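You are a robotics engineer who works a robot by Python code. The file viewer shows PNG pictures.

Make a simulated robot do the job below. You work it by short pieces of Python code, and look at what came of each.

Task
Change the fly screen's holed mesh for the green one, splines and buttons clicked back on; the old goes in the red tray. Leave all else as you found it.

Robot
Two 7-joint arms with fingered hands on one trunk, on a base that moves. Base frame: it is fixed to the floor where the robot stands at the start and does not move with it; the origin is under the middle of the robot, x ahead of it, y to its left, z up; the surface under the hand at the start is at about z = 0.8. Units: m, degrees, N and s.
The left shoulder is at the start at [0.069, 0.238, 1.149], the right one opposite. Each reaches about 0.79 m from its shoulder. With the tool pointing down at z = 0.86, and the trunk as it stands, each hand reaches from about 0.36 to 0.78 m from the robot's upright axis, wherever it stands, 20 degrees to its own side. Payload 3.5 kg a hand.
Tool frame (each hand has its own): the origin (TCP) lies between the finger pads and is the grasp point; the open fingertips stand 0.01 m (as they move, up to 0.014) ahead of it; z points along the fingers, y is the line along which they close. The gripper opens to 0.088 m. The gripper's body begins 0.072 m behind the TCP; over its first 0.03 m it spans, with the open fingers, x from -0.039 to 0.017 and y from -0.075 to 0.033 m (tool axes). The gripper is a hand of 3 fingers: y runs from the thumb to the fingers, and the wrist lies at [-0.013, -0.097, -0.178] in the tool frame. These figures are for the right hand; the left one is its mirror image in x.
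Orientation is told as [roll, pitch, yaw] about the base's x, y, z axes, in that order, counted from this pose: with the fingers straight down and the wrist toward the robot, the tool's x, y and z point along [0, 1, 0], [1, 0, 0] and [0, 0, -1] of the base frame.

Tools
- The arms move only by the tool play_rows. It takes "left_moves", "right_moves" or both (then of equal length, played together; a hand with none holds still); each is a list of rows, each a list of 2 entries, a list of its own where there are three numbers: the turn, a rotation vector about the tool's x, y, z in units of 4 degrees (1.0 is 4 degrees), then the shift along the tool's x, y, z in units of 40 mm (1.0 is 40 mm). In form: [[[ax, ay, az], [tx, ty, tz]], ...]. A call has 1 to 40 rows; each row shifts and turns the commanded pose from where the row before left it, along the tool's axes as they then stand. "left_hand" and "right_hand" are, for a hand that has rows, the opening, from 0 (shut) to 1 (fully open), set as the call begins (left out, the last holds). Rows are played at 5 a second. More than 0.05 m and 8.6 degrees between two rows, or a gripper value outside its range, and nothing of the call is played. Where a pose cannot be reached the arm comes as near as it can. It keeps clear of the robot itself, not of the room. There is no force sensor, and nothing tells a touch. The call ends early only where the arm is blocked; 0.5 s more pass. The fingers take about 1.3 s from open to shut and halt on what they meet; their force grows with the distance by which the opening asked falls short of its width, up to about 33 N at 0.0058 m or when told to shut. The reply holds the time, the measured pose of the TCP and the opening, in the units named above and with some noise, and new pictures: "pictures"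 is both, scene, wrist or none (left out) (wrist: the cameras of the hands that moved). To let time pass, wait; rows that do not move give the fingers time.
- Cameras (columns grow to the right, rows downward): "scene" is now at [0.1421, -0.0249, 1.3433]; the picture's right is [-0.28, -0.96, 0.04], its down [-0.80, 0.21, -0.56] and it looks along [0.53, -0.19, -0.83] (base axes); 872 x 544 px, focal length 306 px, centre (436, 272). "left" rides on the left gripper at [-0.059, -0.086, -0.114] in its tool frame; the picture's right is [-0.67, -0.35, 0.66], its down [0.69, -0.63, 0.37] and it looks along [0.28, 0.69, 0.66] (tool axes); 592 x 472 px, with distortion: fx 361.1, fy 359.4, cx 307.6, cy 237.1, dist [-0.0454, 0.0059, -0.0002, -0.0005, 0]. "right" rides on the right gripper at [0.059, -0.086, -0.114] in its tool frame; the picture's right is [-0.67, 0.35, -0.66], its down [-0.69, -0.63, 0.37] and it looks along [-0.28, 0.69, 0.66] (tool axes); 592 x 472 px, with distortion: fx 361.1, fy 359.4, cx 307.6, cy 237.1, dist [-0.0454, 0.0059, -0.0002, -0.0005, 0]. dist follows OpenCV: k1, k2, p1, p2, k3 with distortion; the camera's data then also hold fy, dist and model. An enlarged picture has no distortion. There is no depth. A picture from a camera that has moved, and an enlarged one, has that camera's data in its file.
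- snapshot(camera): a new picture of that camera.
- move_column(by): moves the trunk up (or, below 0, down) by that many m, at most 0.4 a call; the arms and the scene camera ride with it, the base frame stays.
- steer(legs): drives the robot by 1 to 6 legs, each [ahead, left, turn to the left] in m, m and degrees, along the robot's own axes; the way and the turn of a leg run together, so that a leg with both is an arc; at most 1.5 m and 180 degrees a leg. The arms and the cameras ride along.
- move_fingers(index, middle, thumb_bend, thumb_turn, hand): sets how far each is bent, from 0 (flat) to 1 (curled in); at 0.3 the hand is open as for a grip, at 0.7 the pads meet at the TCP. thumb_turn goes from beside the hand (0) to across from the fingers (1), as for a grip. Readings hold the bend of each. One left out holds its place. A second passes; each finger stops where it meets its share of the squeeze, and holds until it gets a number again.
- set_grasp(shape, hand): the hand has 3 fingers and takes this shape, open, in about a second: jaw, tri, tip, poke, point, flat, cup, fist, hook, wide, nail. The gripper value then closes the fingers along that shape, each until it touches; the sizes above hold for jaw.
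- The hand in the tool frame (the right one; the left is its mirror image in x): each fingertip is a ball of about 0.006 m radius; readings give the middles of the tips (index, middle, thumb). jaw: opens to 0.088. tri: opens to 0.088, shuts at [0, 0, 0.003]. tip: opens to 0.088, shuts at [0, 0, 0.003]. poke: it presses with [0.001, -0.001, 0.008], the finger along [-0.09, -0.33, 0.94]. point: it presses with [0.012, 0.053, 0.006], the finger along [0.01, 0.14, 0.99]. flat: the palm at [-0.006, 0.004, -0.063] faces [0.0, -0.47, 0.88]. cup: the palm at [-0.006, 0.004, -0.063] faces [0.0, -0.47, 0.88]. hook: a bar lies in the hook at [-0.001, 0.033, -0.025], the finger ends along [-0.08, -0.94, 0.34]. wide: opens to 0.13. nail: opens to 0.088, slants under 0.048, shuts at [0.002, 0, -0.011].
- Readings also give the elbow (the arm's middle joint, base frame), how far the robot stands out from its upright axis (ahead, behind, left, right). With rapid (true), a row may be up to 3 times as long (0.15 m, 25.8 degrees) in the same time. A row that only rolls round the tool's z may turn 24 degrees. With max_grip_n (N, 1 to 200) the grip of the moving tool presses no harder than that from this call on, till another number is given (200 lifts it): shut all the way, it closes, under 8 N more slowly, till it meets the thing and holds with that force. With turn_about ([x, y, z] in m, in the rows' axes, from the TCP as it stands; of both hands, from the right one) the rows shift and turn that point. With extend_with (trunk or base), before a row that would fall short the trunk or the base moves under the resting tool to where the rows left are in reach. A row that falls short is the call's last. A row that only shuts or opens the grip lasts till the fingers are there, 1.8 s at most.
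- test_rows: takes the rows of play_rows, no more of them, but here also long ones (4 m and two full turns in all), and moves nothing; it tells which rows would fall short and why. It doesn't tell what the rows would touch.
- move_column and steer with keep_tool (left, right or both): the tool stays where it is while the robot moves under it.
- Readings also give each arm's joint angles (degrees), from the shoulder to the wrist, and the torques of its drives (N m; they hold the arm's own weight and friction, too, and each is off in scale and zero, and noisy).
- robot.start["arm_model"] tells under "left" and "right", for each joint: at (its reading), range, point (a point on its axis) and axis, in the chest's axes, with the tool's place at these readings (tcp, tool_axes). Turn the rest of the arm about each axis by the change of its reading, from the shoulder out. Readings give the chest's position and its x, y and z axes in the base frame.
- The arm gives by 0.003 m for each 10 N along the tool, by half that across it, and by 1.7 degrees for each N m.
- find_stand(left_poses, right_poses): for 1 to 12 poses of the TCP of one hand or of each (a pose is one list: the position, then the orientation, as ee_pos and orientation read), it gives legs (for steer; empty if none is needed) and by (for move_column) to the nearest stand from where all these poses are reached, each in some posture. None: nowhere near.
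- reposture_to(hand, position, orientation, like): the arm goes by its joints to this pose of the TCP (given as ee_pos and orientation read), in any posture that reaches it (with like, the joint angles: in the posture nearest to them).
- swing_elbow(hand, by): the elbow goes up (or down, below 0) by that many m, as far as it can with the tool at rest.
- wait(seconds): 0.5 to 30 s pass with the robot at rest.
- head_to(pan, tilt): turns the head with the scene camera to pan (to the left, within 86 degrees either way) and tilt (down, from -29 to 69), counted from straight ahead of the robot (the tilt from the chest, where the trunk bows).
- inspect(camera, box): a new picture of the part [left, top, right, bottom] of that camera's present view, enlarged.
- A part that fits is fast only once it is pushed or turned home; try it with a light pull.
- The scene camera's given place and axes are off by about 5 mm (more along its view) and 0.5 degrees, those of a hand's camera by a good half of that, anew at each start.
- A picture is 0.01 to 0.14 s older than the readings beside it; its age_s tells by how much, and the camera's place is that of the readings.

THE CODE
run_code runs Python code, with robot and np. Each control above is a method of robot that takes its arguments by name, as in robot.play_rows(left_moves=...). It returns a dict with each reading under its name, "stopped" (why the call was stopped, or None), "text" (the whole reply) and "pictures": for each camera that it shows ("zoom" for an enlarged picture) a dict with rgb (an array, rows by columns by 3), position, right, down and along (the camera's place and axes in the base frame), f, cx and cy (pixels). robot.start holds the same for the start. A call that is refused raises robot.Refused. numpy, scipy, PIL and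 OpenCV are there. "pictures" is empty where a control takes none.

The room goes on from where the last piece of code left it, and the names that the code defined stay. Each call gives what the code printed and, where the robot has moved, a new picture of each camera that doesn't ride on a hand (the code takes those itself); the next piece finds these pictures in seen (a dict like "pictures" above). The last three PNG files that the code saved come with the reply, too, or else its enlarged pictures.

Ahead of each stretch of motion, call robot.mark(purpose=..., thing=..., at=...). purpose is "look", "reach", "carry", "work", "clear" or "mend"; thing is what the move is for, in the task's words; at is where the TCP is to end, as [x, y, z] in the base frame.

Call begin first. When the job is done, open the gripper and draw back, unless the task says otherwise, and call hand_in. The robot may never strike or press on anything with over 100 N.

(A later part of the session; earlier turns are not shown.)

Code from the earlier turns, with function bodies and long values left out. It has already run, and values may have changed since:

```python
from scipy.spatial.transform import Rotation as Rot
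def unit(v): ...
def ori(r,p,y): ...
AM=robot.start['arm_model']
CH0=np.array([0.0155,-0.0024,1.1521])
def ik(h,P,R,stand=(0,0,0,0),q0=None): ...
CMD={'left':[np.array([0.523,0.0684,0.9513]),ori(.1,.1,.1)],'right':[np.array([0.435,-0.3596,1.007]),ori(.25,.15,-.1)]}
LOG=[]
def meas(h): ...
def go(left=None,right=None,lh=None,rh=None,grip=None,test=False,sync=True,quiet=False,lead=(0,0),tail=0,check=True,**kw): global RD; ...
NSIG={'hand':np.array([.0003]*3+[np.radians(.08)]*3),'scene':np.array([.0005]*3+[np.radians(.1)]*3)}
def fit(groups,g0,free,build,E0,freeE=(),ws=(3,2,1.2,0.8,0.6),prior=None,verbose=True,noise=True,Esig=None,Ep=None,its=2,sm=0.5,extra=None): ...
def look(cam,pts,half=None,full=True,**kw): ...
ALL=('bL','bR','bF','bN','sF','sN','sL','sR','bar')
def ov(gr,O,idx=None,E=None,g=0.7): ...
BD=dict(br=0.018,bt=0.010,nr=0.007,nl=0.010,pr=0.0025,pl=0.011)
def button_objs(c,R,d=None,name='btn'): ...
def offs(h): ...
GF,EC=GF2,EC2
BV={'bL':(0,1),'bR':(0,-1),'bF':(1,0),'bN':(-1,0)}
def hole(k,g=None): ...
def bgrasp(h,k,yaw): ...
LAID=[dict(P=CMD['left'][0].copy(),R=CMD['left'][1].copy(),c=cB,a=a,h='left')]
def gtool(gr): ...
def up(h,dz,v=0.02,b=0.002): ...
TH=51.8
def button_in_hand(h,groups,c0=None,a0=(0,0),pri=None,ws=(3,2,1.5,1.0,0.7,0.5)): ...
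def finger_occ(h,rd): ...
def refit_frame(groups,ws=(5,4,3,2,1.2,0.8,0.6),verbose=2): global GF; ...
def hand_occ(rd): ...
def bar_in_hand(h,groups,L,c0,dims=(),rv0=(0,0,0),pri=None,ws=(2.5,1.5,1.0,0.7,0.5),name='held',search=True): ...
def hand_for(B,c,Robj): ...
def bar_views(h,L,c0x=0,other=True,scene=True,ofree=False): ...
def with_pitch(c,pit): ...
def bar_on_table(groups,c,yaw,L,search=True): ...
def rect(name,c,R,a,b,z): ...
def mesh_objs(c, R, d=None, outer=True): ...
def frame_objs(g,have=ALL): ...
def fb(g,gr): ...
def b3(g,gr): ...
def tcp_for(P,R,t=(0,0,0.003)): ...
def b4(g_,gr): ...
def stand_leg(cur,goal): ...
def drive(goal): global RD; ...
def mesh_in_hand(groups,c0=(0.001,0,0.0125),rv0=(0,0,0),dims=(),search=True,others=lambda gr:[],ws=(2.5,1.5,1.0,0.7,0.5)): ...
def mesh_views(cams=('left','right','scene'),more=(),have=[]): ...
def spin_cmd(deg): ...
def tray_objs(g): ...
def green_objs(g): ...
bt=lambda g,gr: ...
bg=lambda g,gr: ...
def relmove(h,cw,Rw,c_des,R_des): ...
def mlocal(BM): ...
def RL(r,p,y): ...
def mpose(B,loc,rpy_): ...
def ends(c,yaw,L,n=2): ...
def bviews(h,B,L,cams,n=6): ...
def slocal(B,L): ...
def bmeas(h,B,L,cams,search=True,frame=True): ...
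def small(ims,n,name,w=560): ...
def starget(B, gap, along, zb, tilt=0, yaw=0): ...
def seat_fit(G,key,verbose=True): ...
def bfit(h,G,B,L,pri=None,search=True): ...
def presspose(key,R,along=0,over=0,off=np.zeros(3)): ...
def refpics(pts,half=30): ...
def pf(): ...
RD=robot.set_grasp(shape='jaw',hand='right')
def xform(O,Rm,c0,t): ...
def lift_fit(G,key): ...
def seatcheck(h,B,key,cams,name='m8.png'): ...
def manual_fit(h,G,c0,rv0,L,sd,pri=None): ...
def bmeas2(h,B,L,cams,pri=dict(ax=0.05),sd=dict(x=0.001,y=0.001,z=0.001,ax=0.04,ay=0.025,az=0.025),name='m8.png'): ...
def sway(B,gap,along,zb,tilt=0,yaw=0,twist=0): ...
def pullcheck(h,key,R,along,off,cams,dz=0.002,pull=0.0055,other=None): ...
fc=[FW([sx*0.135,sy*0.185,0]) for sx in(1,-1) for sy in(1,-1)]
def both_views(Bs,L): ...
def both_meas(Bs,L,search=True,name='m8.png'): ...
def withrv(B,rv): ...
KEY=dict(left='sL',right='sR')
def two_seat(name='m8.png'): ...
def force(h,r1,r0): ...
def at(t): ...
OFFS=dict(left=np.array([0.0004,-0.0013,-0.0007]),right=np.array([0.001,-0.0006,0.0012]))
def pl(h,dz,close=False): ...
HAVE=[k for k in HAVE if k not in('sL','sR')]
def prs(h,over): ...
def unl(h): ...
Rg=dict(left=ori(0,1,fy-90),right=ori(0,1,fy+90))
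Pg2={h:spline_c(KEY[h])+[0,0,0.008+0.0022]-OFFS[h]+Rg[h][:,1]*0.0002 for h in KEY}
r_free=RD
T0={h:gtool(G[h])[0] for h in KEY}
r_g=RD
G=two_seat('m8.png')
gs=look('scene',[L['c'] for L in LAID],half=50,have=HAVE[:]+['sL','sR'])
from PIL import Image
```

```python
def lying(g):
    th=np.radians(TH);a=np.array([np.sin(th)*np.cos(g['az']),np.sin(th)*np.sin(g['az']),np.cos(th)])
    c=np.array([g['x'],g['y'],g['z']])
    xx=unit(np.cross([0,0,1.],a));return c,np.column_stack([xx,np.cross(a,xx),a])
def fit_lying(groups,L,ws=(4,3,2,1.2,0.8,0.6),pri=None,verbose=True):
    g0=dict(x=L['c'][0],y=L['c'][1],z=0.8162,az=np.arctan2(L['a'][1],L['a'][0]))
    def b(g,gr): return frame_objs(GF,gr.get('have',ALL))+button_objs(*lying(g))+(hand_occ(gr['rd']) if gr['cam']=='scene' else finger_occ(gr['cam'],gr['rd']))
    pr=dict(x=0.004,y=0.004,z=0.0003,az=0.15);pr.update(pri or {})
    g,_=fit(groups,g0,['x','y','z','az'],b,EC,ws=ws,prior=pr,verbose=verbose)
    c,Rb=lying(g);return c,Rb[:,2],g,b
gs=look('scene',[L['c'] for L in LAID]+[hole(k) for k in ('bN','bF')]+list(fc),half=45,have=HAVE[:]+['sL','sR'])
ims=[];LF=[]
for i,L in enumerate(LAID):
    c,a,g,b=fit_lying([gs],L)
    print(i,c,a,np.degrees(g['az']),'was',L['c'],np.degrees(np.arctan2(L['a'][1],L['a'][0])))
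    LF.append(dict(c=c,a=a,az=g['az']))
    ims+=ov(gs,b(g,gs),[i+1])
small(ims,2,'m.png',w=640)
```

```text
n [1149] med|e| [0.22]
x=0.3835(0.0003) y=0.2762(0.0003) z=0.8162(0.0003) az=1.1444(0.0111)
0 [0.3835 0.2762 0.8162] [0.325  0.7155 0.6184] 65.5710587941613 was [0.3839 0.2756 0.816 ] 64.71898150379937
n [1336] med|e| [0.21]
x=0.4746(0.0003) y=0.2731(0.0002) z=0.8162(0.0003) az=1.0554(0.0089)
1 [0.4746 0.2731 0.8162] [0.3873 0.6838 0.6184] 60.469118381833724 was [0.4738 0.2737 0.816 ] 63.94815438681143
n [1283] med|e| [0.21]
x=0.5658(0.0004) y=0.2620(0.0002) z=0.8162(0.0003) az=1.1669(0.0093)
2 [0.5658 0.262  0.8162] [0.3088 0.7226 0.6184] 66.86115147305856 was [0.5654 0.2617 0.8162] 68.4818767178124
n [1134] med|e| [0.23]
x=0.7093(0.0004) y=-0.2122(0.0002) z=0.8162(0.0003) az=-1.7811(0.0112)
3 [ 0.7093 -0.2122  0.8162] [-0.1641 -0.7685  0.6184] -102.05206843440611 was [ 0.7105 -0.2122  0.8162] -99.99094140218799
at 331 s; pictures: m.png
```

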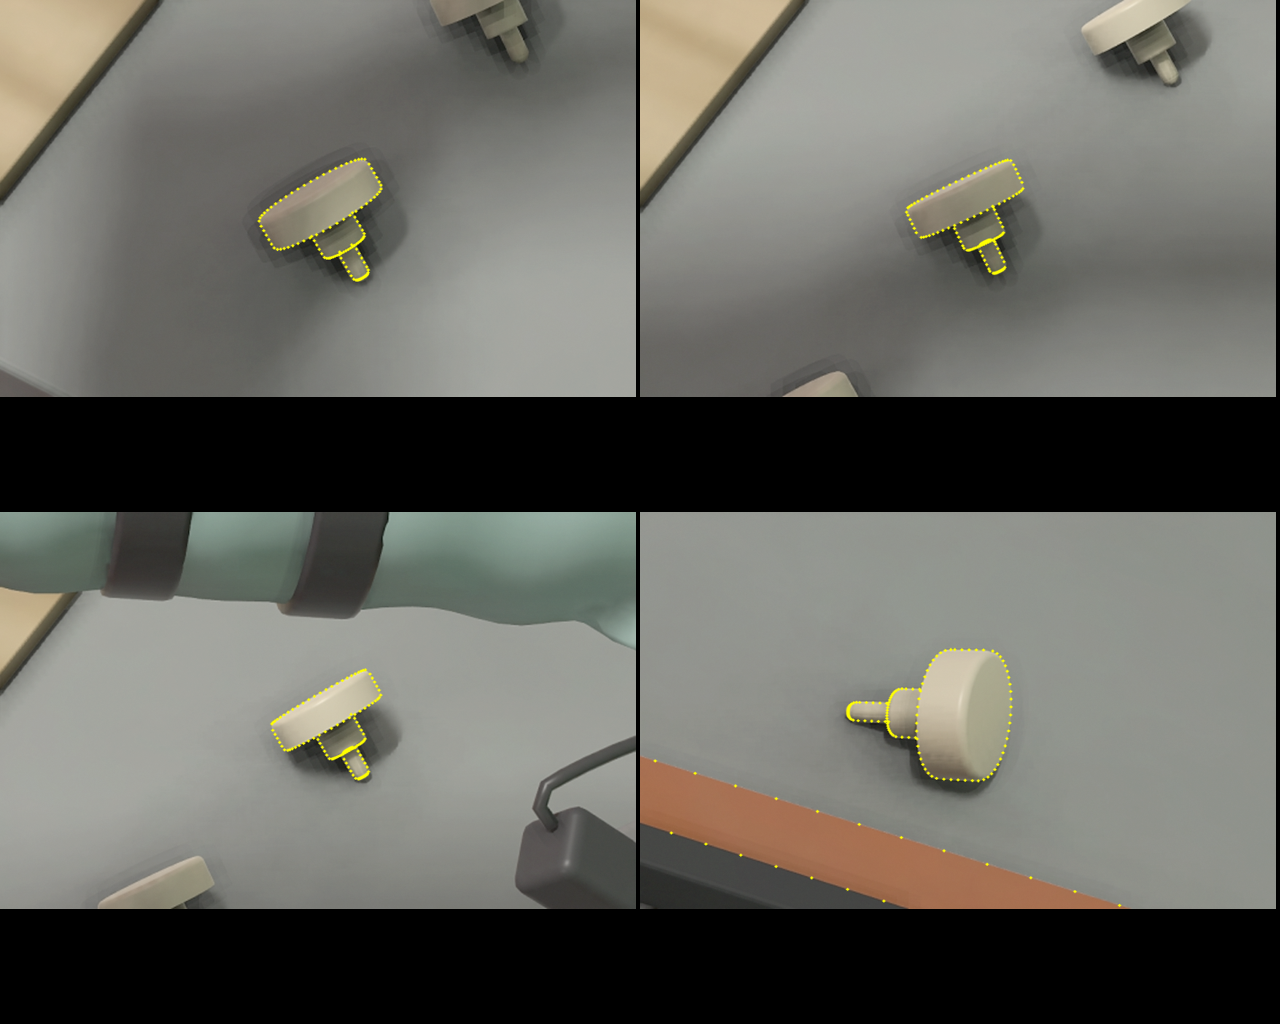

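```python
print(AM['left']['range'],AM['right']['range'],RD['chest position'],CH0)
dz=RD['chest position'][2]-CH0[2]
def marg(h,q): rg=np.array(AM[h]['range']);return np.minimum(q-rg[:,0],rg[:,1]-q)
for h,k,ys in [('left','bF',(-40,-60,-75,-87)),('left','bN',(-55,-70,-80,-87)),('left','bL',(-45,-30,-20,-10,0)),('right','bR',(-4,3,10,20))]:
    for y in ys:
        P,R,c=bgrasp(h,k,y);q,e,el=ik(h,P,R,(0,0.003,0,dz),np.array(RD[h+'_joint angles']))
        print(h,k,y,np.round(q),'err %.1f'%e,'marg %.0f'%marg(h,q).min(),np.round(el,2))
```

```text
[[-66.0, 170.0], [-23.0, 147.0], [-147.0, 147.0], [2.0, 144.0], [-164.0, 164.0], [-164.0, 164.0], [-172.0, 172.0]] [[-66.0, 170.0], [-23.0, 147.0], [-147.0, 147.0], [2.0, 144.0], [-164.0, 164.0], [-164.0, 164.0], [-172.0, 172.0]] [0.0192, 0.0032, 1.1522] [ 0.0155 -0.0024  1.1521]
left bF -40 [ 85.   2. -69.  31.  83. -50.  21.] err 0.0 marg 25 [0.35 0.14 1.07]
left bF -60 [ 89.  -4. -71.  11. 118. -52. -25.] err 6.2 marg 9 [0.34 0.11 1.09]
left bF -75 [ 89.  -3. -71.  11. 128. -60. -42.] err 22.0 marg 9 [0.34 0.11 1.09]
left bF -87 [ 88.  -2. -65.  11. 130. -67. -52.] err 36.9 marg 9 [0.34 0.12 1.09]
left bN -55 [ 90.  22. -94. 105.  58. -59.  83.] err 0.0 marg 39 [0.37 0.23 1.11]
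left bN -70 [ 84.  24. -87. 102.  66. -53.  53.] err 0.0 marg 42 [0.37 0.25 1.09]
left bN -80 [ 84.  24. -87.  99.  75. -48.  33.] err 0.0 marg 45 [0.37 0.25 1.09]
left bN -87 [ 88.  24. -90.  96.  85. -42.  19.] err 0.0 marg 47 [0.37 0.25 1.11]
left bL -45 [ 66.  47. -70. 104.  67. -59.  48.] err 0.0 marg 40 [0.32 0.39 1.06]
left bL -30 [ 68.  46. -72. 107.  59. -69.  74.] err 0.0 marg 37 [0.32 0.38 1.06]
left bL -20 [ 68.  44. -73. 108.  58. -78.  89.] err 0.0 marg 36 [0.33 0.37 1.06]
left bL -10 [ 65.  40. -69. 108.  58. -90. 100.] err 0.0 marg 36 [0.32 0.36 1.04]
left bL 0 [  65.   37.  -69.  107.   60. -101.  113.] err 0.0 marg 37 [0.33 0.35 1.03]
right bR -4 [ 30.  55. -26. 110.  58. -86.  72.] err 0.0 marg 34 [ 0.19 -0.46  0.99]
right bR 3 [ 29.  57. -26. 110.  61. -80.  62.] err 0.0 marg 34 [ 0.18 -0.47  0.99]
right bR 10 [ 29.  58. -26. 108.  64. -75.  52.] err 0.0 marg 36 [ 0.18 -0.47  1.  ]
right bR 20 [ 28.  57. -22. 106.  71. -72.  36.] err 0.0 marg 38 [ 0.18 -0.47  0.99]
at 331 s; pictures: none, as the robot has not moved
```

```python
for r in LOG[:22]:
    print(r['left_width'],r['left_fingertips'])
for k in ('sL','sR'):
    if k not in HAVE: HAVE.append(k)
ZB=0.0058
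def pick_pose(h,c,az):
    R=ori(-TH,0,np.degrees(az)-90) if h=='left' else ori(TH,0,np.degrees(az)+90)
    return np.array(c)-R@[0.001 if h=='left' else -0.001,0,ZB],R
PL_,RL_=pick_pose('left',LF[2]['c'],LF[2]['az']);PR_,RR_=pick_pose('right',LF[3]['c'],LF[3]['az'])
def pre(P,R,back=0.012,upz=0.022): return P-back*R[:,2]+[0,0,upz]
def midR(A,B_,s): return A@Rot.from_rotvec(Rot.from_matrix(A.T@B_).as_rotvec()*s).as_matrix()
wl=[up('left',0.035,0.08,0.015),(pre(PL_,RL_)+[-0.005,-0.015,0.04],midR(CMD['left'][1],RL_,0.92),0.2,0.03),(pre(PL_,RL_),RL_,0.1)]
wr=[up('right',0.035,0.08,0.015),(pre(PR_,RR_)+[-0.015,-0.005,0.04],midR(CMD['right'][1],RR_,0.92),0.2,0.03),(pre(PR_,RR_),RR_,0.1)]
print(PL_,PR_)
go(left=wl,right=wr,lead=(1,3),test=True)
```

```text
0.0605 [[-0.0044, 0.0352, 0.0037], [0.0092, 0.0363, 0.0028], [-0.0001, -0.0356, 0.0035]]
0.0605 [[-0.0044, 0.0352, 0.0037], [0.0092, 0.0363, 0.0028], [-0.0001, -0.0356, 0.0035]]
0.0275 [[-0.0042, 0.0196, 0.0033], [0.0088, 0.02, 0.003], [-0.0002, -0.0199, 0.0026]]
0.0206 [[-0.0067, 0.0206, 0.0046], [0.0088, 0.02, 0.003], [-0.001, -0.0201, 0.0023]]
0.0206 [[-0.0073, 0.02, 0.0029], [0.0088, 0.02, 0.003], [-0.0003, -0.0194, 0.0031]]
0.0235 [[-0.0051, 0.0203, 0.0035], [0.0084, 0.0176, 0.0027], [-0.0017, -0.0214, 0.0039]]
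0.0256 [[-0.0031, 0.018, 0.0045], [0.0084, 0.0176, 0.0027], [0.0006, -0.0228, 0.0031]]
0.0592 [[-0.0054, 0.0333, 0.0045], [0.0091, 0.0344, 0.0029], [0.0001, -0.0338, 0.003]]
0.0593 [[-0.0054, 0.0333, 0.0045], [0.0093, 0.0337, 0.004], [0.0001, -0.0338, 0.003]]
0.0251 [[-0.0064, 0.0188, 0.0034], [0.0089, 0.0189, 0.0028], [-0.0006, -0.0212, 0.0028]]
0.0237 [[-0.0057, 0.0175, 0.003], [0.0089, 0.0189, 0.0028], [-0.0001, -0.0209, 0.0028]]
0.0274 [[-0.0053, 0.0173, 0.0028], [0.0089, 0.0189, 0.0028], [-0.0015, -0.0217, 0.0017]]
0.0275 [[-0.0048, 0.0186, 0.0031], [0.0089, 0.0189, 0.0028], [-0.0015, -0.0217, 0.0017]]
0.0551 [[-0.0058, 0.033, 0.0039], [0.0097, 0.0348, 0.0037], [0.0007, -0.035, 0.0037]]
0.0566 [[-0.0058, 0.033, 0.0039], [0.0097, 0.0348, 0.0037], [0.0, -0.0361, 0.003]]
0.0224 [[-0.0008, 0.0156, 0.003], [0.0092, 0.0159, 0.0033], [-0.0008, -0.024, 0.0014]]
0.0219 [[-0.0053, 0.0137, 0.0034], [0.01, 0.0151, 0.0038], [0.0002, -0.0249, 0.0014]]
0.0236 [[-0.0053, 0.0137, 0.0034], [0.0101, 0.0138, 0.0038], [-0.0023, -0.0254, 0.0029]]
0.0587 [[-0.0048, 0.0337, 0.0042], [0.0093, 0.0353, 0.0045], [0.0005, -0.0355, 0.0032]]
0.0 [[-0.0047, -0.0009, 0.0024], [0.0103, -0.0001, 0.0025], [0.0022, -0.0015, 0.001]]
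0.0 [[-0.0044, -0.0027, 0.001], [0.0103, -0.0001, 0.0025], [0.0027, -0.002, 0.0012]]
0.0 [[-0.004, -0.003, 0.0014], [0.0103, -0.0001, 0.0025], [0.0027, -0.002, 0.0012]]
[0.5673 0.2656 0.8206] [ 0.7084 -0.2161  0.8206]
TEST 23 every row is in reach
left fingertips at the last pose, as now bent (base frame): [[0.582, 0.261, 0.852], [0.587, 0.27, 0.839], [0.556, 0.278, 0.847]]
right fingertips at the last pose, as now bent (base frame): [[0.718, -0.22, 0.853], [0.717, -0.23, 0.842], [0.695, -0.221, 0.85]]
at 331 s; pictures: scene
```

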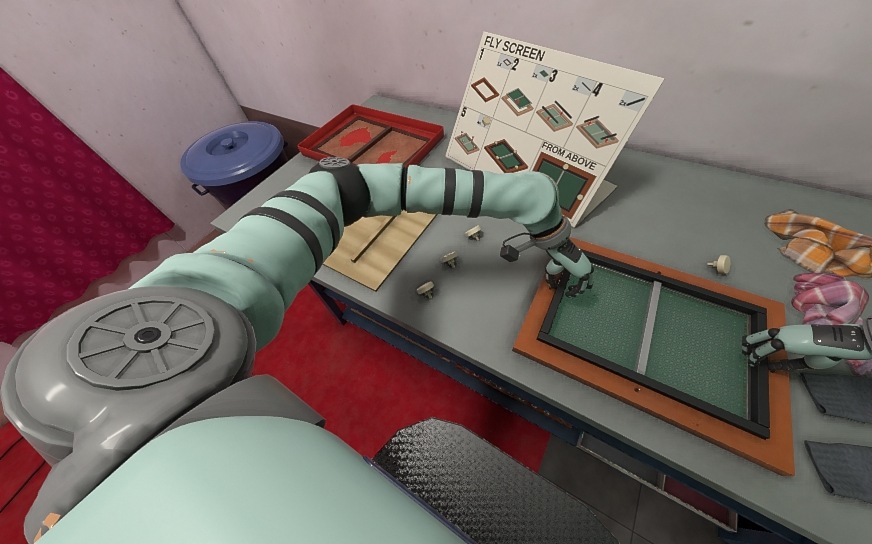

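```python
robot.mark(purpose='reach',thing='the buttons for the far and right holes',at=[float(v) for v in PL_])
go(left=wl,right=wr,lead=(1,4),lh=0.64,rh=0.64,grip=20)
gs=look('scene',[LF[2]['c'],LF[3]['c']]+[hole(k) for k in BV]+list(fc),half=60,have=HAVE[:])
gl=look('left',[LF[2]['c']],have=HAVE[:]);gr_=look('right',[LF[3]['c']],have=HAVE[:])
small([gl['pics'][0]['rgb'],gr_['pics'][0]['rgb'],gl['pics'][1]['rgb'],gr_['pics'][1]['rgb']],2,'m.png',w=640)
```

```text
t 338.7 rows 24
left pos [0.5707 0.2731 0.8488] rpy [-52.4, -0.3, -22.8] err mm [-0.3 -1.2 -1.2] deg [-0.7 -0.   0.3] w 0.0558 
   q [45.9, 51.0, -34.2, 54.8, 147.0, -75.3, -1.9] elb [0.2559, 0.4357, 1.0099] 
   tq [12.12, 8.54, 4.66, 0.66, 0.41, 0.13, 0.12] tips [[-0.0053, 0.0338, 0.0037], [0.01, 0.0344, 0.0032], [0.0003, -0.0346, 0.0024]]
right pos [ 0.7075 -0.2264  0.8507] rpy [51.6, 0.1, -11.9] err mm [ 1.  -1.1  0.7] deg [-0.2  0.1  0.2] w 0.0557 
   q [54.1, 39.1, -34.6, 48.9, 108.9, -37.4, 22.1] elb [0.298, -0.3719, 1.0032] 
   tq [13.13, 8.17, 4.93, 2.15, 0.28, 0.25, -0.02] tips [[0.0051, 0.0334, 0.0033], [-0.0089, 0.0331, 0.0032], [0.0002, -0.0359, 0.003]]
at 339 s; pictures: scene, m.png
```

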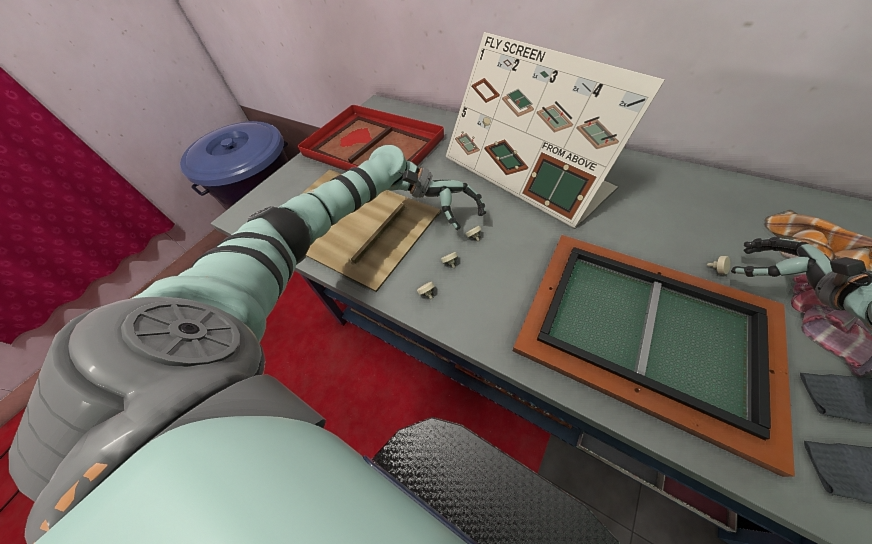

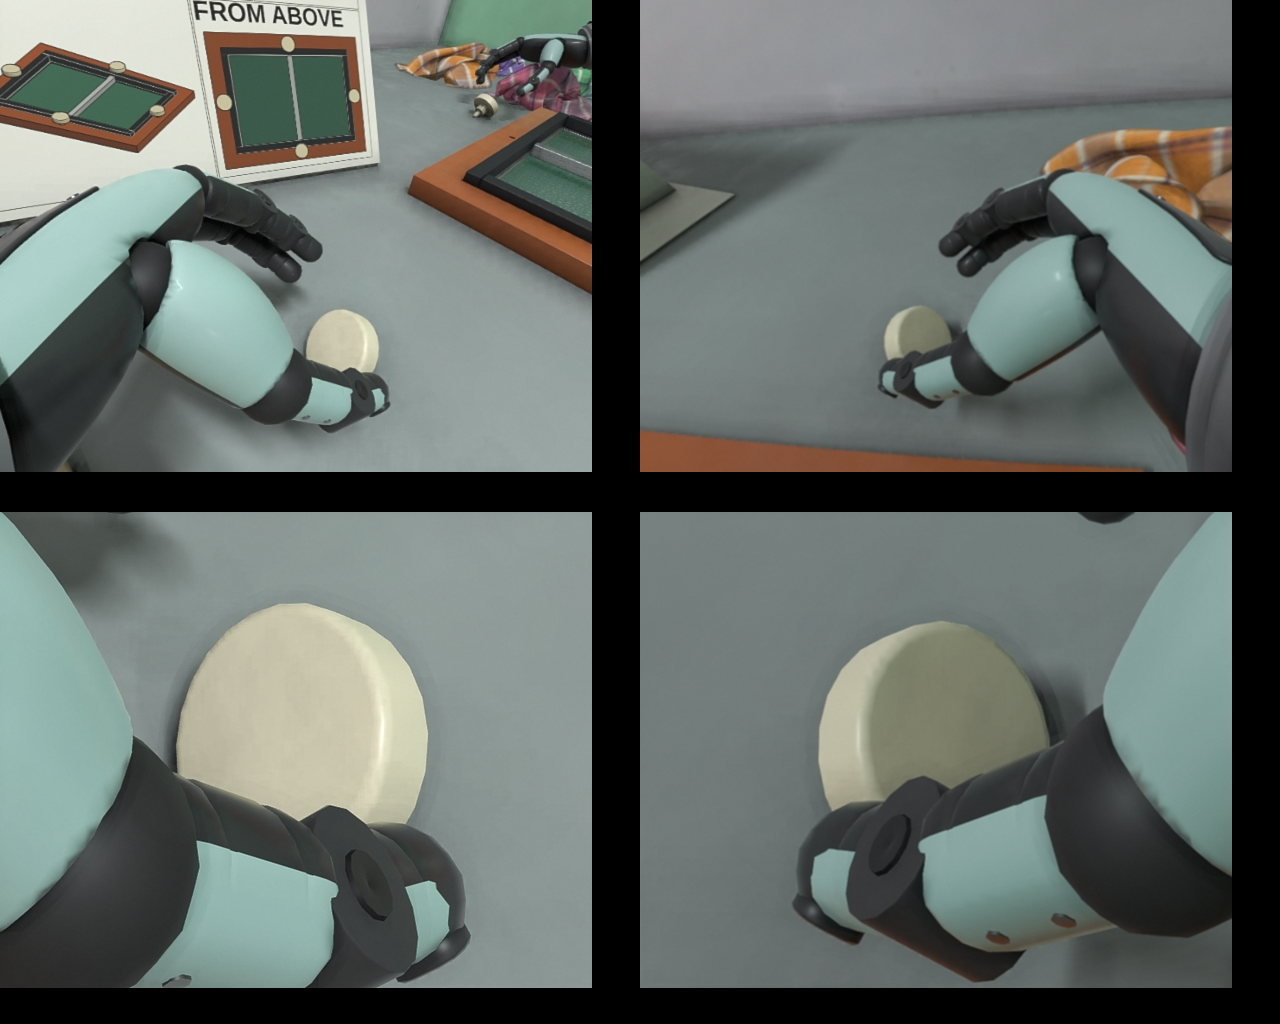

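```python
refit_frame([gs],ws=(3,2,1.2,0.8,0.6))
print(NSIG)
ims=[]
def btn_rel(h,gh,gs,i):
    c,a,g,b=fit_lying([gs,gh],LF[i],ws=(3,2,1.2,0.8,0.6))
    p,R=gtool(gh);print(h,'btn',c,np.degrees(g['az']),'true-cmd',np.round((p-CMD[h][0])*1000,1),np.round(np.degrees(Rot.from_matrix(R@CMD[h][1].T).as_rotvec()),1))
    LF[i]=dict(c=c,a=a,az=g['az']);return p-CMD[h][0],R@CMD[h][1].T,ov(gh,b(g,gh))
oL,dRL,im=btn_rel('left',gl,gs,2);ims+=im
oR,dRR,im=btn_rel('right',gr_,gs,3);ims+=im
small(ims,2,'m.png',w=600)
small(ov(gs,fb(GF,gs),range(3,11)),3,'m2.png',w=560)
```

```text
n [1396] med|e| [0.22]
cx=0.5072(0.0006) cy=-0.1173(0.0009) yaw=0.0437(0.0018)
scene [-0.    0.   -0.24] [ 0.02  0.03 -0.  ]
frame moved mm [ 0.4 -0.7] deg 0.02
{'hand': array([0.0007, 0.0007, 0.0007, 0.0017, 0.0017, 0.0017]), 'scene': array([0.0005, 0.0005, 0.0005, 0.0017, 0.0017, 0.0017])}
n [1657, 343] med|e| [0.23, 0.13]
x=0.5660(0.0002) y=0.2614(0.0002) z=0.8160(0.0002) az=1.1655(0.0100)
left btn [0.566  0.2614 0.816 ] 66.77705059338115 true-cmd [-0.1 -0.6 -1.6] [-0.6 -0.   0.4]
n [1739, 104] med|e| [0.23, 0.07]
x=0.7094(0.0003) y=-0.2128(0.0002) z=0.8163(0.0003) az=-1.7832(0.0086)
right btn [ 0.7094 -0.2128  0.8163] -102.17171873705166 true-cmd [ 0.9 -1.5  0.5] [-0.2  0.2  0.1]
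at 339 s; pictures: m.png, m2.png
```

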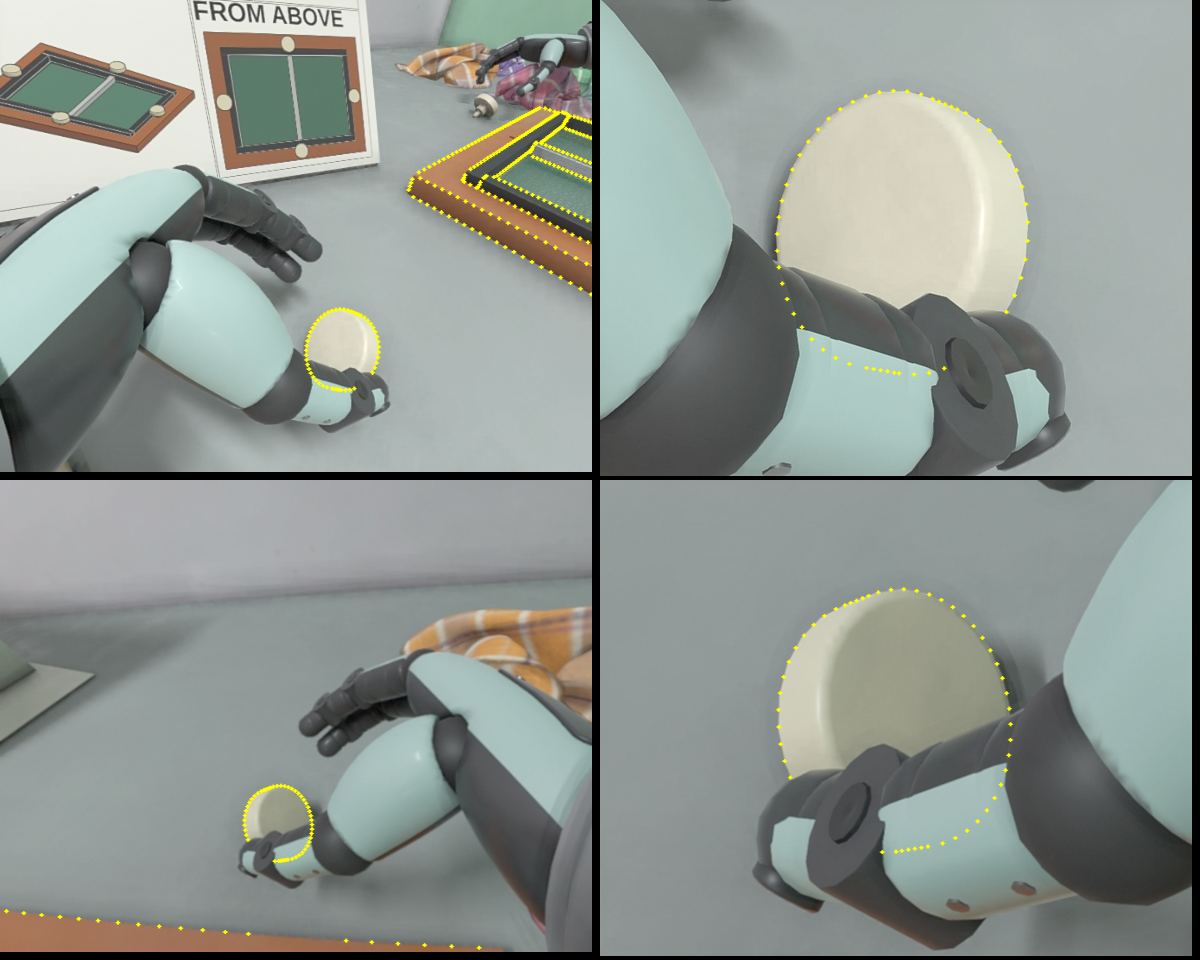

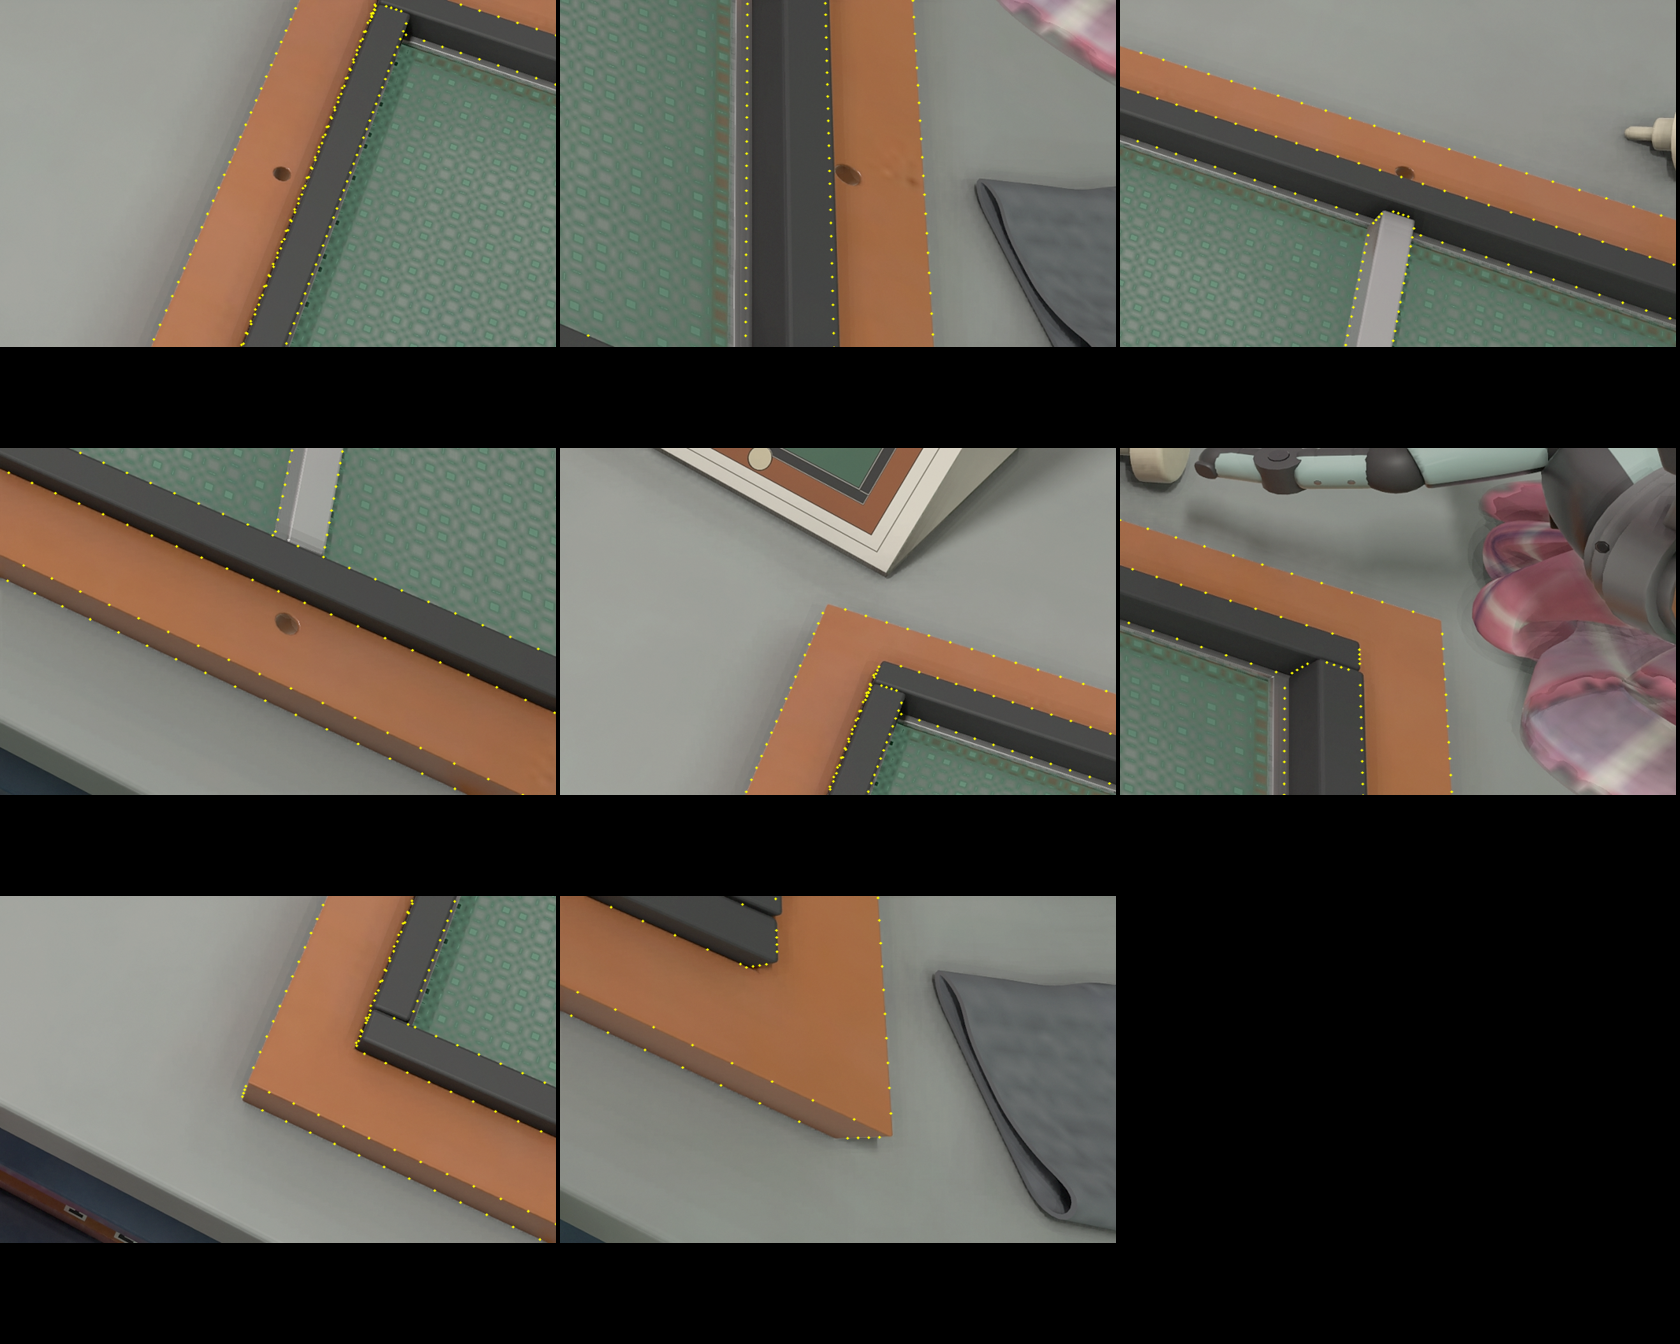

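```python
PL_,RL_=pick_pose('left',LF[2]['c'],LF[2]['az']);PR_,RR_=pick_pose('right',LF[3]['c'],LF[3]['az'])
cl=(PL_-oL,dRL.T@RL_);cr=(PR_-oR,dRR.T@RR_)
robot.mark(purpose='reach',thing='the buttons for the far and right holes',at=[float(v) for v in cl[0]])
go(left=[(cl[0],cl[1],0.04)],right=[(cr[0],cr[1],0.04)])
gs=look('scene',[LF[2]['c'],LF[3]['c']]+list(fc),half=50,have=HAVE[:])
gl=look('left',[LF[2]['c']],have=HAVE[:]);gr_=look('right',[LF[3]['c']],have=HAVE[:])
ims=[]
for h,gh,i in(('left',gl,2),('right',gr_,3)):
    o,dR,im=btn_rel(h,gh,gs,i);p,R=gtool(gh);print('  in tool',R.T@(LF[i]['c']-p),R.T@LF[i]['a']);ims+=im[1:]
ims+=[gs['pics'][1]['rgb'],gs['pics'][2]['rgb']]
small(ims,2,'m.png',w=600)
```

```text
t 340.1 rows 5
left pos [0.5677 0.2631 0.8216] rpy [-51.8, -0.1, -23.4] err mm [-0.  -2.5 -0.4] deg [-0.6 -0.1  0.3] w 0.0558 
   q [44.5, 46.4, -30.9, 51.7, 142.4, -76.4, -3.7] elb [0.2557, 0.4229, 0.9946] 
   tq [12.12, 8.29, 4.42, 0.13, 0.49, 0.06, 0.12] tips [[-0.0053, 0.0338, 0.0037], [0.01, 0.0344, 0.0032], [0.0003, -0.0346, 0.0024]]
right pos [ 0.7075 -0.2142  0.8213] rpy [51.9, -0.2, -12.3] err mm [-0.2  0.9  1.1] deg [-0.1 -0.   0. ] w 0.0557 
   q [53.7, 34.1, -31.8, 42.7, 110.4, -36.2, 14.1] elb [0.3003, -0.3474, 0.9922] 
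   tq [13.96, 7.65, 4.07, 2.9, 0.34, 0.23, -0.02] tips [[0.0051, 0.0334, 0.0033], [-0.0089, 0.0331, 0.0032], [0.0002, -0.0359, 0.003]]
n [1214, 355] med|e| [0.24, 0.11]
x=0.5659(0.0002) y=0.2615(0.0002) z=0.8160(0.0002) az=1.1666(0.0095)
left btn [0.5659 0.2615 0.816 ] 66.84101625412897 true-cmd [ 0.4 -1.6 -1.7] [-0.5 -0.   0.4]
  in tool [ 0.0013 -0.0011  0.0051] [ 0.0006 -0.0012 -1.    ]
n [1194, 128] med|e| [0.25, 0.06]
x=0.7094(0.0003) y=-0.2128(0.0002) z=0.8163(0.0003) az=-1.7804(0.0092)
right btn [ 0.7094 -0.2128  0.8163] -102.00932391409194 true-cmd [ 0.8 -1.   0.9] [-0.  0. -0.]
  in tool [-0.0016  0.0002  0.0057] [ 0.0027  0.006  -1.    ]
at 340 s; pictures: scene, m.png
```

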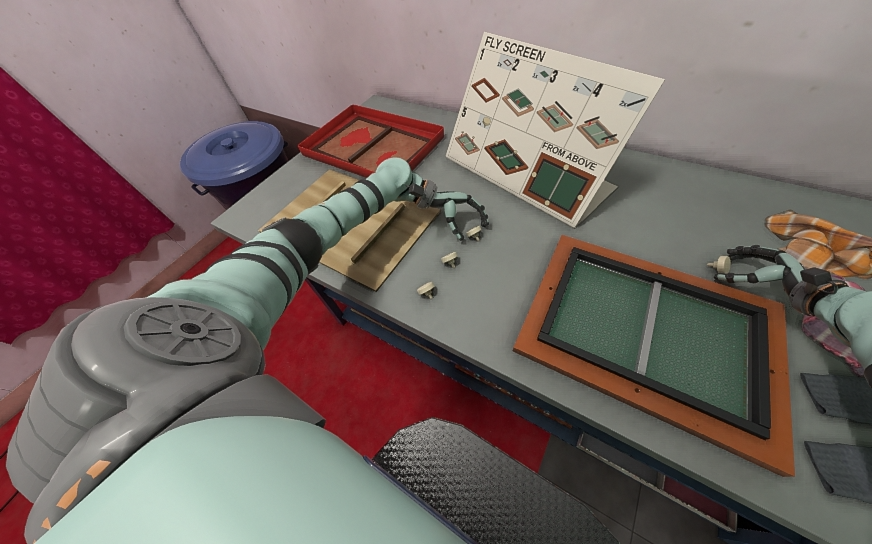

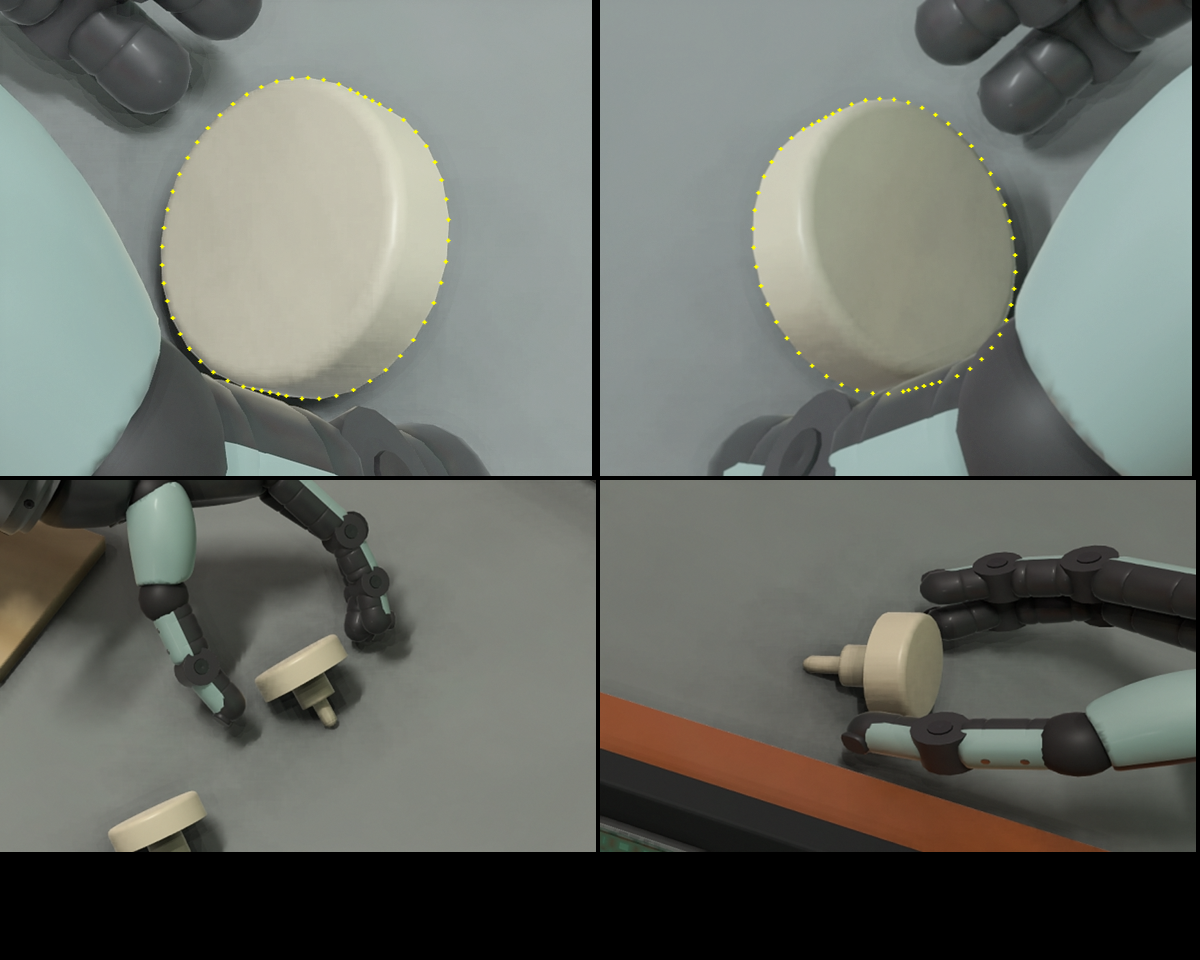

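```python
go(left=[],right=[],lh=0,rh=0,grip=20)
gl=look('left',[LF[2]['c']],have=HAVE[:]);gr_=look('right',[LF[3]['c']],have=HAVE[:])
gs=look('scene',[LF[2]['c'],LF[3]['c']]+list(fc),half=50,have=HAVE[:])
ims=[]
BI={}
for h,gh in(('left',gl),('right',gr_)):
    cin,ain,c,a,O=button_in_hand(h,[gh,gs],np.array([0.001 if h=='left' else -0.001,0,0.0055]));BI[h]=(cin,ain)
    ims+=ov(gh,O,[1])+ov(gs,O,[1 if h=='left' else 2])
small(ims,2,'m.png',w=600)
```

```text
t 342.1 rows 1
left pos [0.5682 0.263  0.8207] rpy [-51.8, -0.1, -23.3] err mm [ 0.5 -2.6 -1.3] deg [-0.6 -0.1  0.4] w 0.0269 
   q [44.5, 46.5, -30.9, 51.8, 142.5, -76.4, -3.7] elb [0.2557, 0.4229, 0.9946] 
   tq [11.82, 8.76, 4.45, 0.6, 0.31, 0.03, 0.17] tips [[-0.0045, 0.0193, 0.0041], [0.01, 0.0185, 0.0029], [0.0005, -0.0222, 0.0027]]
right pos [ 0.7075 -0.2145  0.8217] rpy [51.9, -0.2, -12.3] err mm [-0.2  0.6  1.5] deg [-0.1 -0.   0. ] w 0.0248 
   q [53.7, 34.1, -31.8, 42.7, 110.3, -36.1, 14.1] elb [0.3003, -0.3474, 0.9922] 
   tq [12.83, 6.36, 4.15, 2.31, 0.3, -0.06, -0.09] tips [[0.0045, 0.0187, 0.0036], [-0.0095, 0.0191, 0.0033], [-0.0002, -0.0209, 0.0016]]
n [329, 1195] med|e| [0.14, 0.25]
x=0.0014(0.0003) y=-0.0004(0.0003) z=0.0062(0.0002) ax=0.0081(0.0087) ay=0.0054(0.0086)
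in tool [ 0.0014 -0.0004  0.0062] [-0.0054  0.0081 -1.    ] true-cmd [ 0.6 -1.  -1.3]
n [88, 1155] med|e| [0.06, 0.25]
x=-0.0016(0.0004) y=-0.0008(0.0004) z=0.0059(0.0002) ax=-0.0109(0.0104) ay=0.0058(0.0093)
in tool [-0.0016 -0.0008  0.0059] [-0.0058 -0.0109 -0.9999] true-cmd [ 0.9 -1.1  1.3]
at 342 s; pictures: scene, m.png
```

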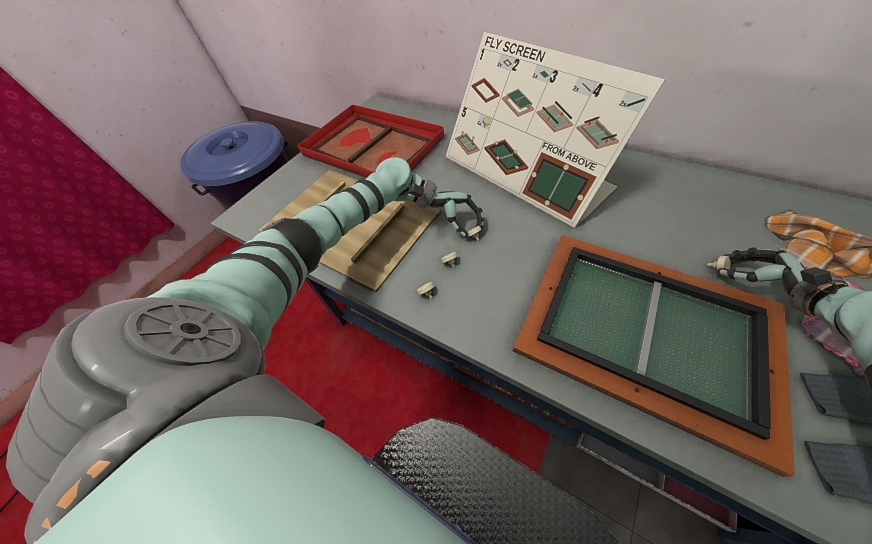

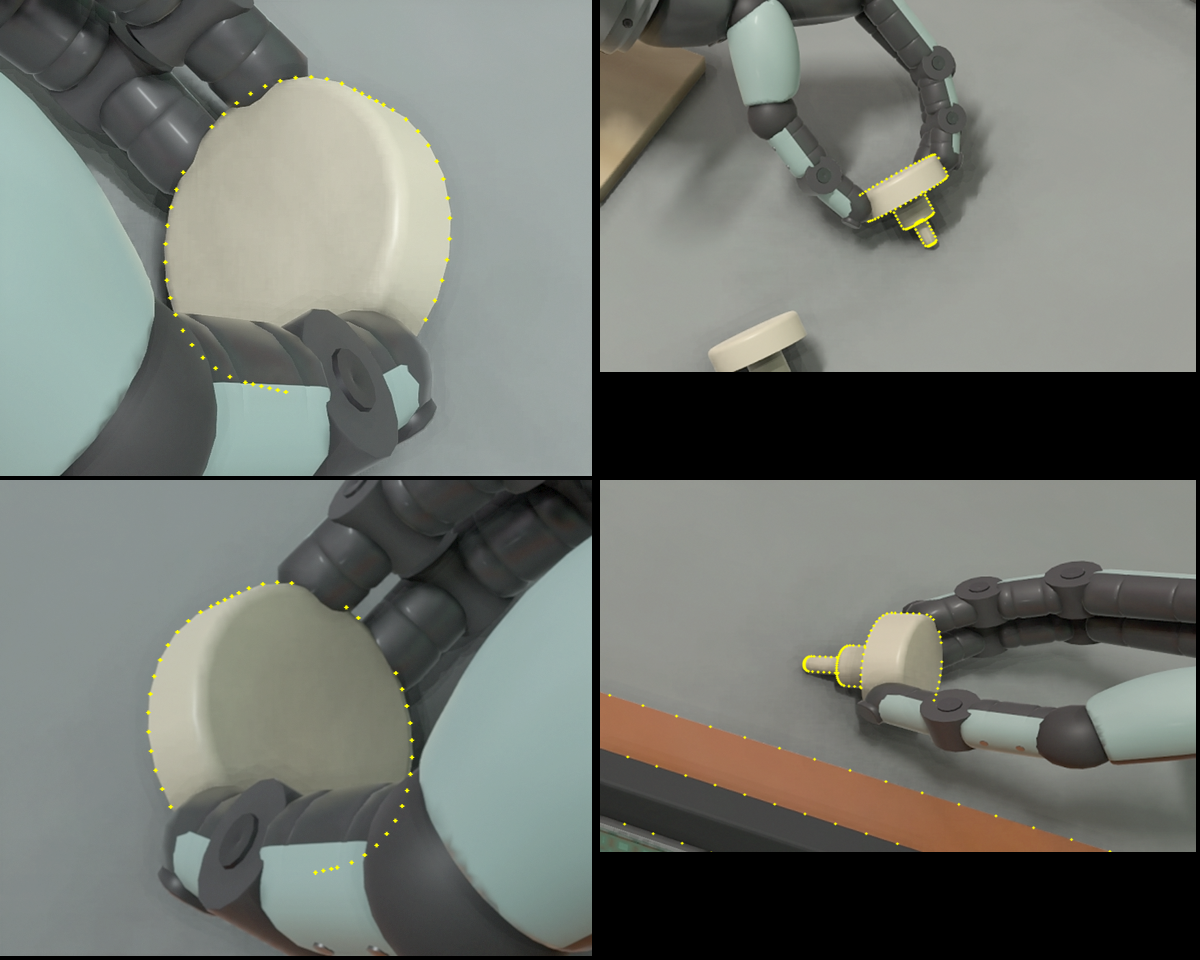

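```python
def btn_hand(h,k,yaw,above,off=None):
    cin,ain=BI[h];R=ori(0,0,yaw)
    R=Rot.align_vectors([[0,0,1.]],[R@ain])[0].as_matrix()@R
    c=hole(k)+[0,0,0.0149+above];return c-R@cin-(OFFS[h] if off is None else off),R
HOV=0.0145
hl=btn_hand('left','bF',-42,HOV,np.array([0.0012,-0.0012,0.0]));hr=btn_hand('right','bR',2,HOV)
wl=[up('left',0.04,0.07,0.02),(np.array([0.60,0.06,0.90]),midR(CMD['left'][1],hl[1],0.75),0.2,0.06),(hl[0]+[0,0.0,0.035],hl[1],0.2,0.022),(hl[0],hl[1],0.05)]
wr=[up('right',0.045,0.07,0.02),(np.array([0.60,-0.265,0.895]),midR(CMD['right'][1],hr[1],0.7),0.18,0.05),(hr[0]+[0,0,0.035],hr[1],0.18,0.022),(hr[0],hr[1],0.05)]
robot.mark(purpose='carry',thing='the buttons to the far and right holes',at=[float(v) for v in hl[0]])
go(left=wl,right=wr,sync=False)
def look_btn(hk,extra=()):
    G={'scene':look('scene',[hole(k)+[0,0,0.015] for k in hk.values()]+list(fc)+list(extra),half=50,have=HAVE[:])}
    for h,k in hk.items(): G[h]=look(h,[meas(h)[0]+[0,0,-0.008]],have=HAVE[:])
    return G
HK={'left':'bF','right':'bR'}
G=look_btn(HK)
small([G['left']['pics'][0]['rgb'],G['right']['pics'][0]['rgb'],G['left']['pics'][1]['rgb'],G['right']['pics'][1]['rgb'],G['scene']['pics'][1]['rgb'],G['scene']['pics'][2]['rgb']],2,'m.png',w=600)
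```

```text
t 346.3 rows 16
left pos [ 0.6303 -0.1145  0.8567] rpy [-0.4, -0.9, -41.9] err mm [ 0.9 -2.5  2.5] deg [-0.4 -0.3  0.1] w 0.0244 
   q [82.4, 4.4, -60.7, 39.0, 76.1, -54.8, 23.1] elb [0.3563, 0.1572, 1.07] 
   tq [14.92, 3.69, 4.4, 0.26, 0.03, 0.2, 0.1] tips [[-0.005, 0.0179, 0.0033], [0.01, 0.0185, 0.0029], [0.0003, -0.0216, 0.0021]]
right pos [ 0.5161 -0.289   0.8524] rpy [-0.1, 0.6, 2.1] err mm [ 1.5  0.2 -0.3] deg [ 0.2 -0.   0.1] w 0.0237 
   q [50.3, 74.2, -57.2, 112.5, 61.4, -65.2, 77.9] elb [0.2153, -0.496, 1.0961] 
   tq [9.24, 7.75, 6.74, 0.14, -0.12, -0.1, 0.01] tips [[0.0057, 0.017, 0.0034], [-0.0092, 0.019, 0.0033], [-0.002, -0.0223, 0.0017]]
at 346 s; pictures: scene, m.png
```

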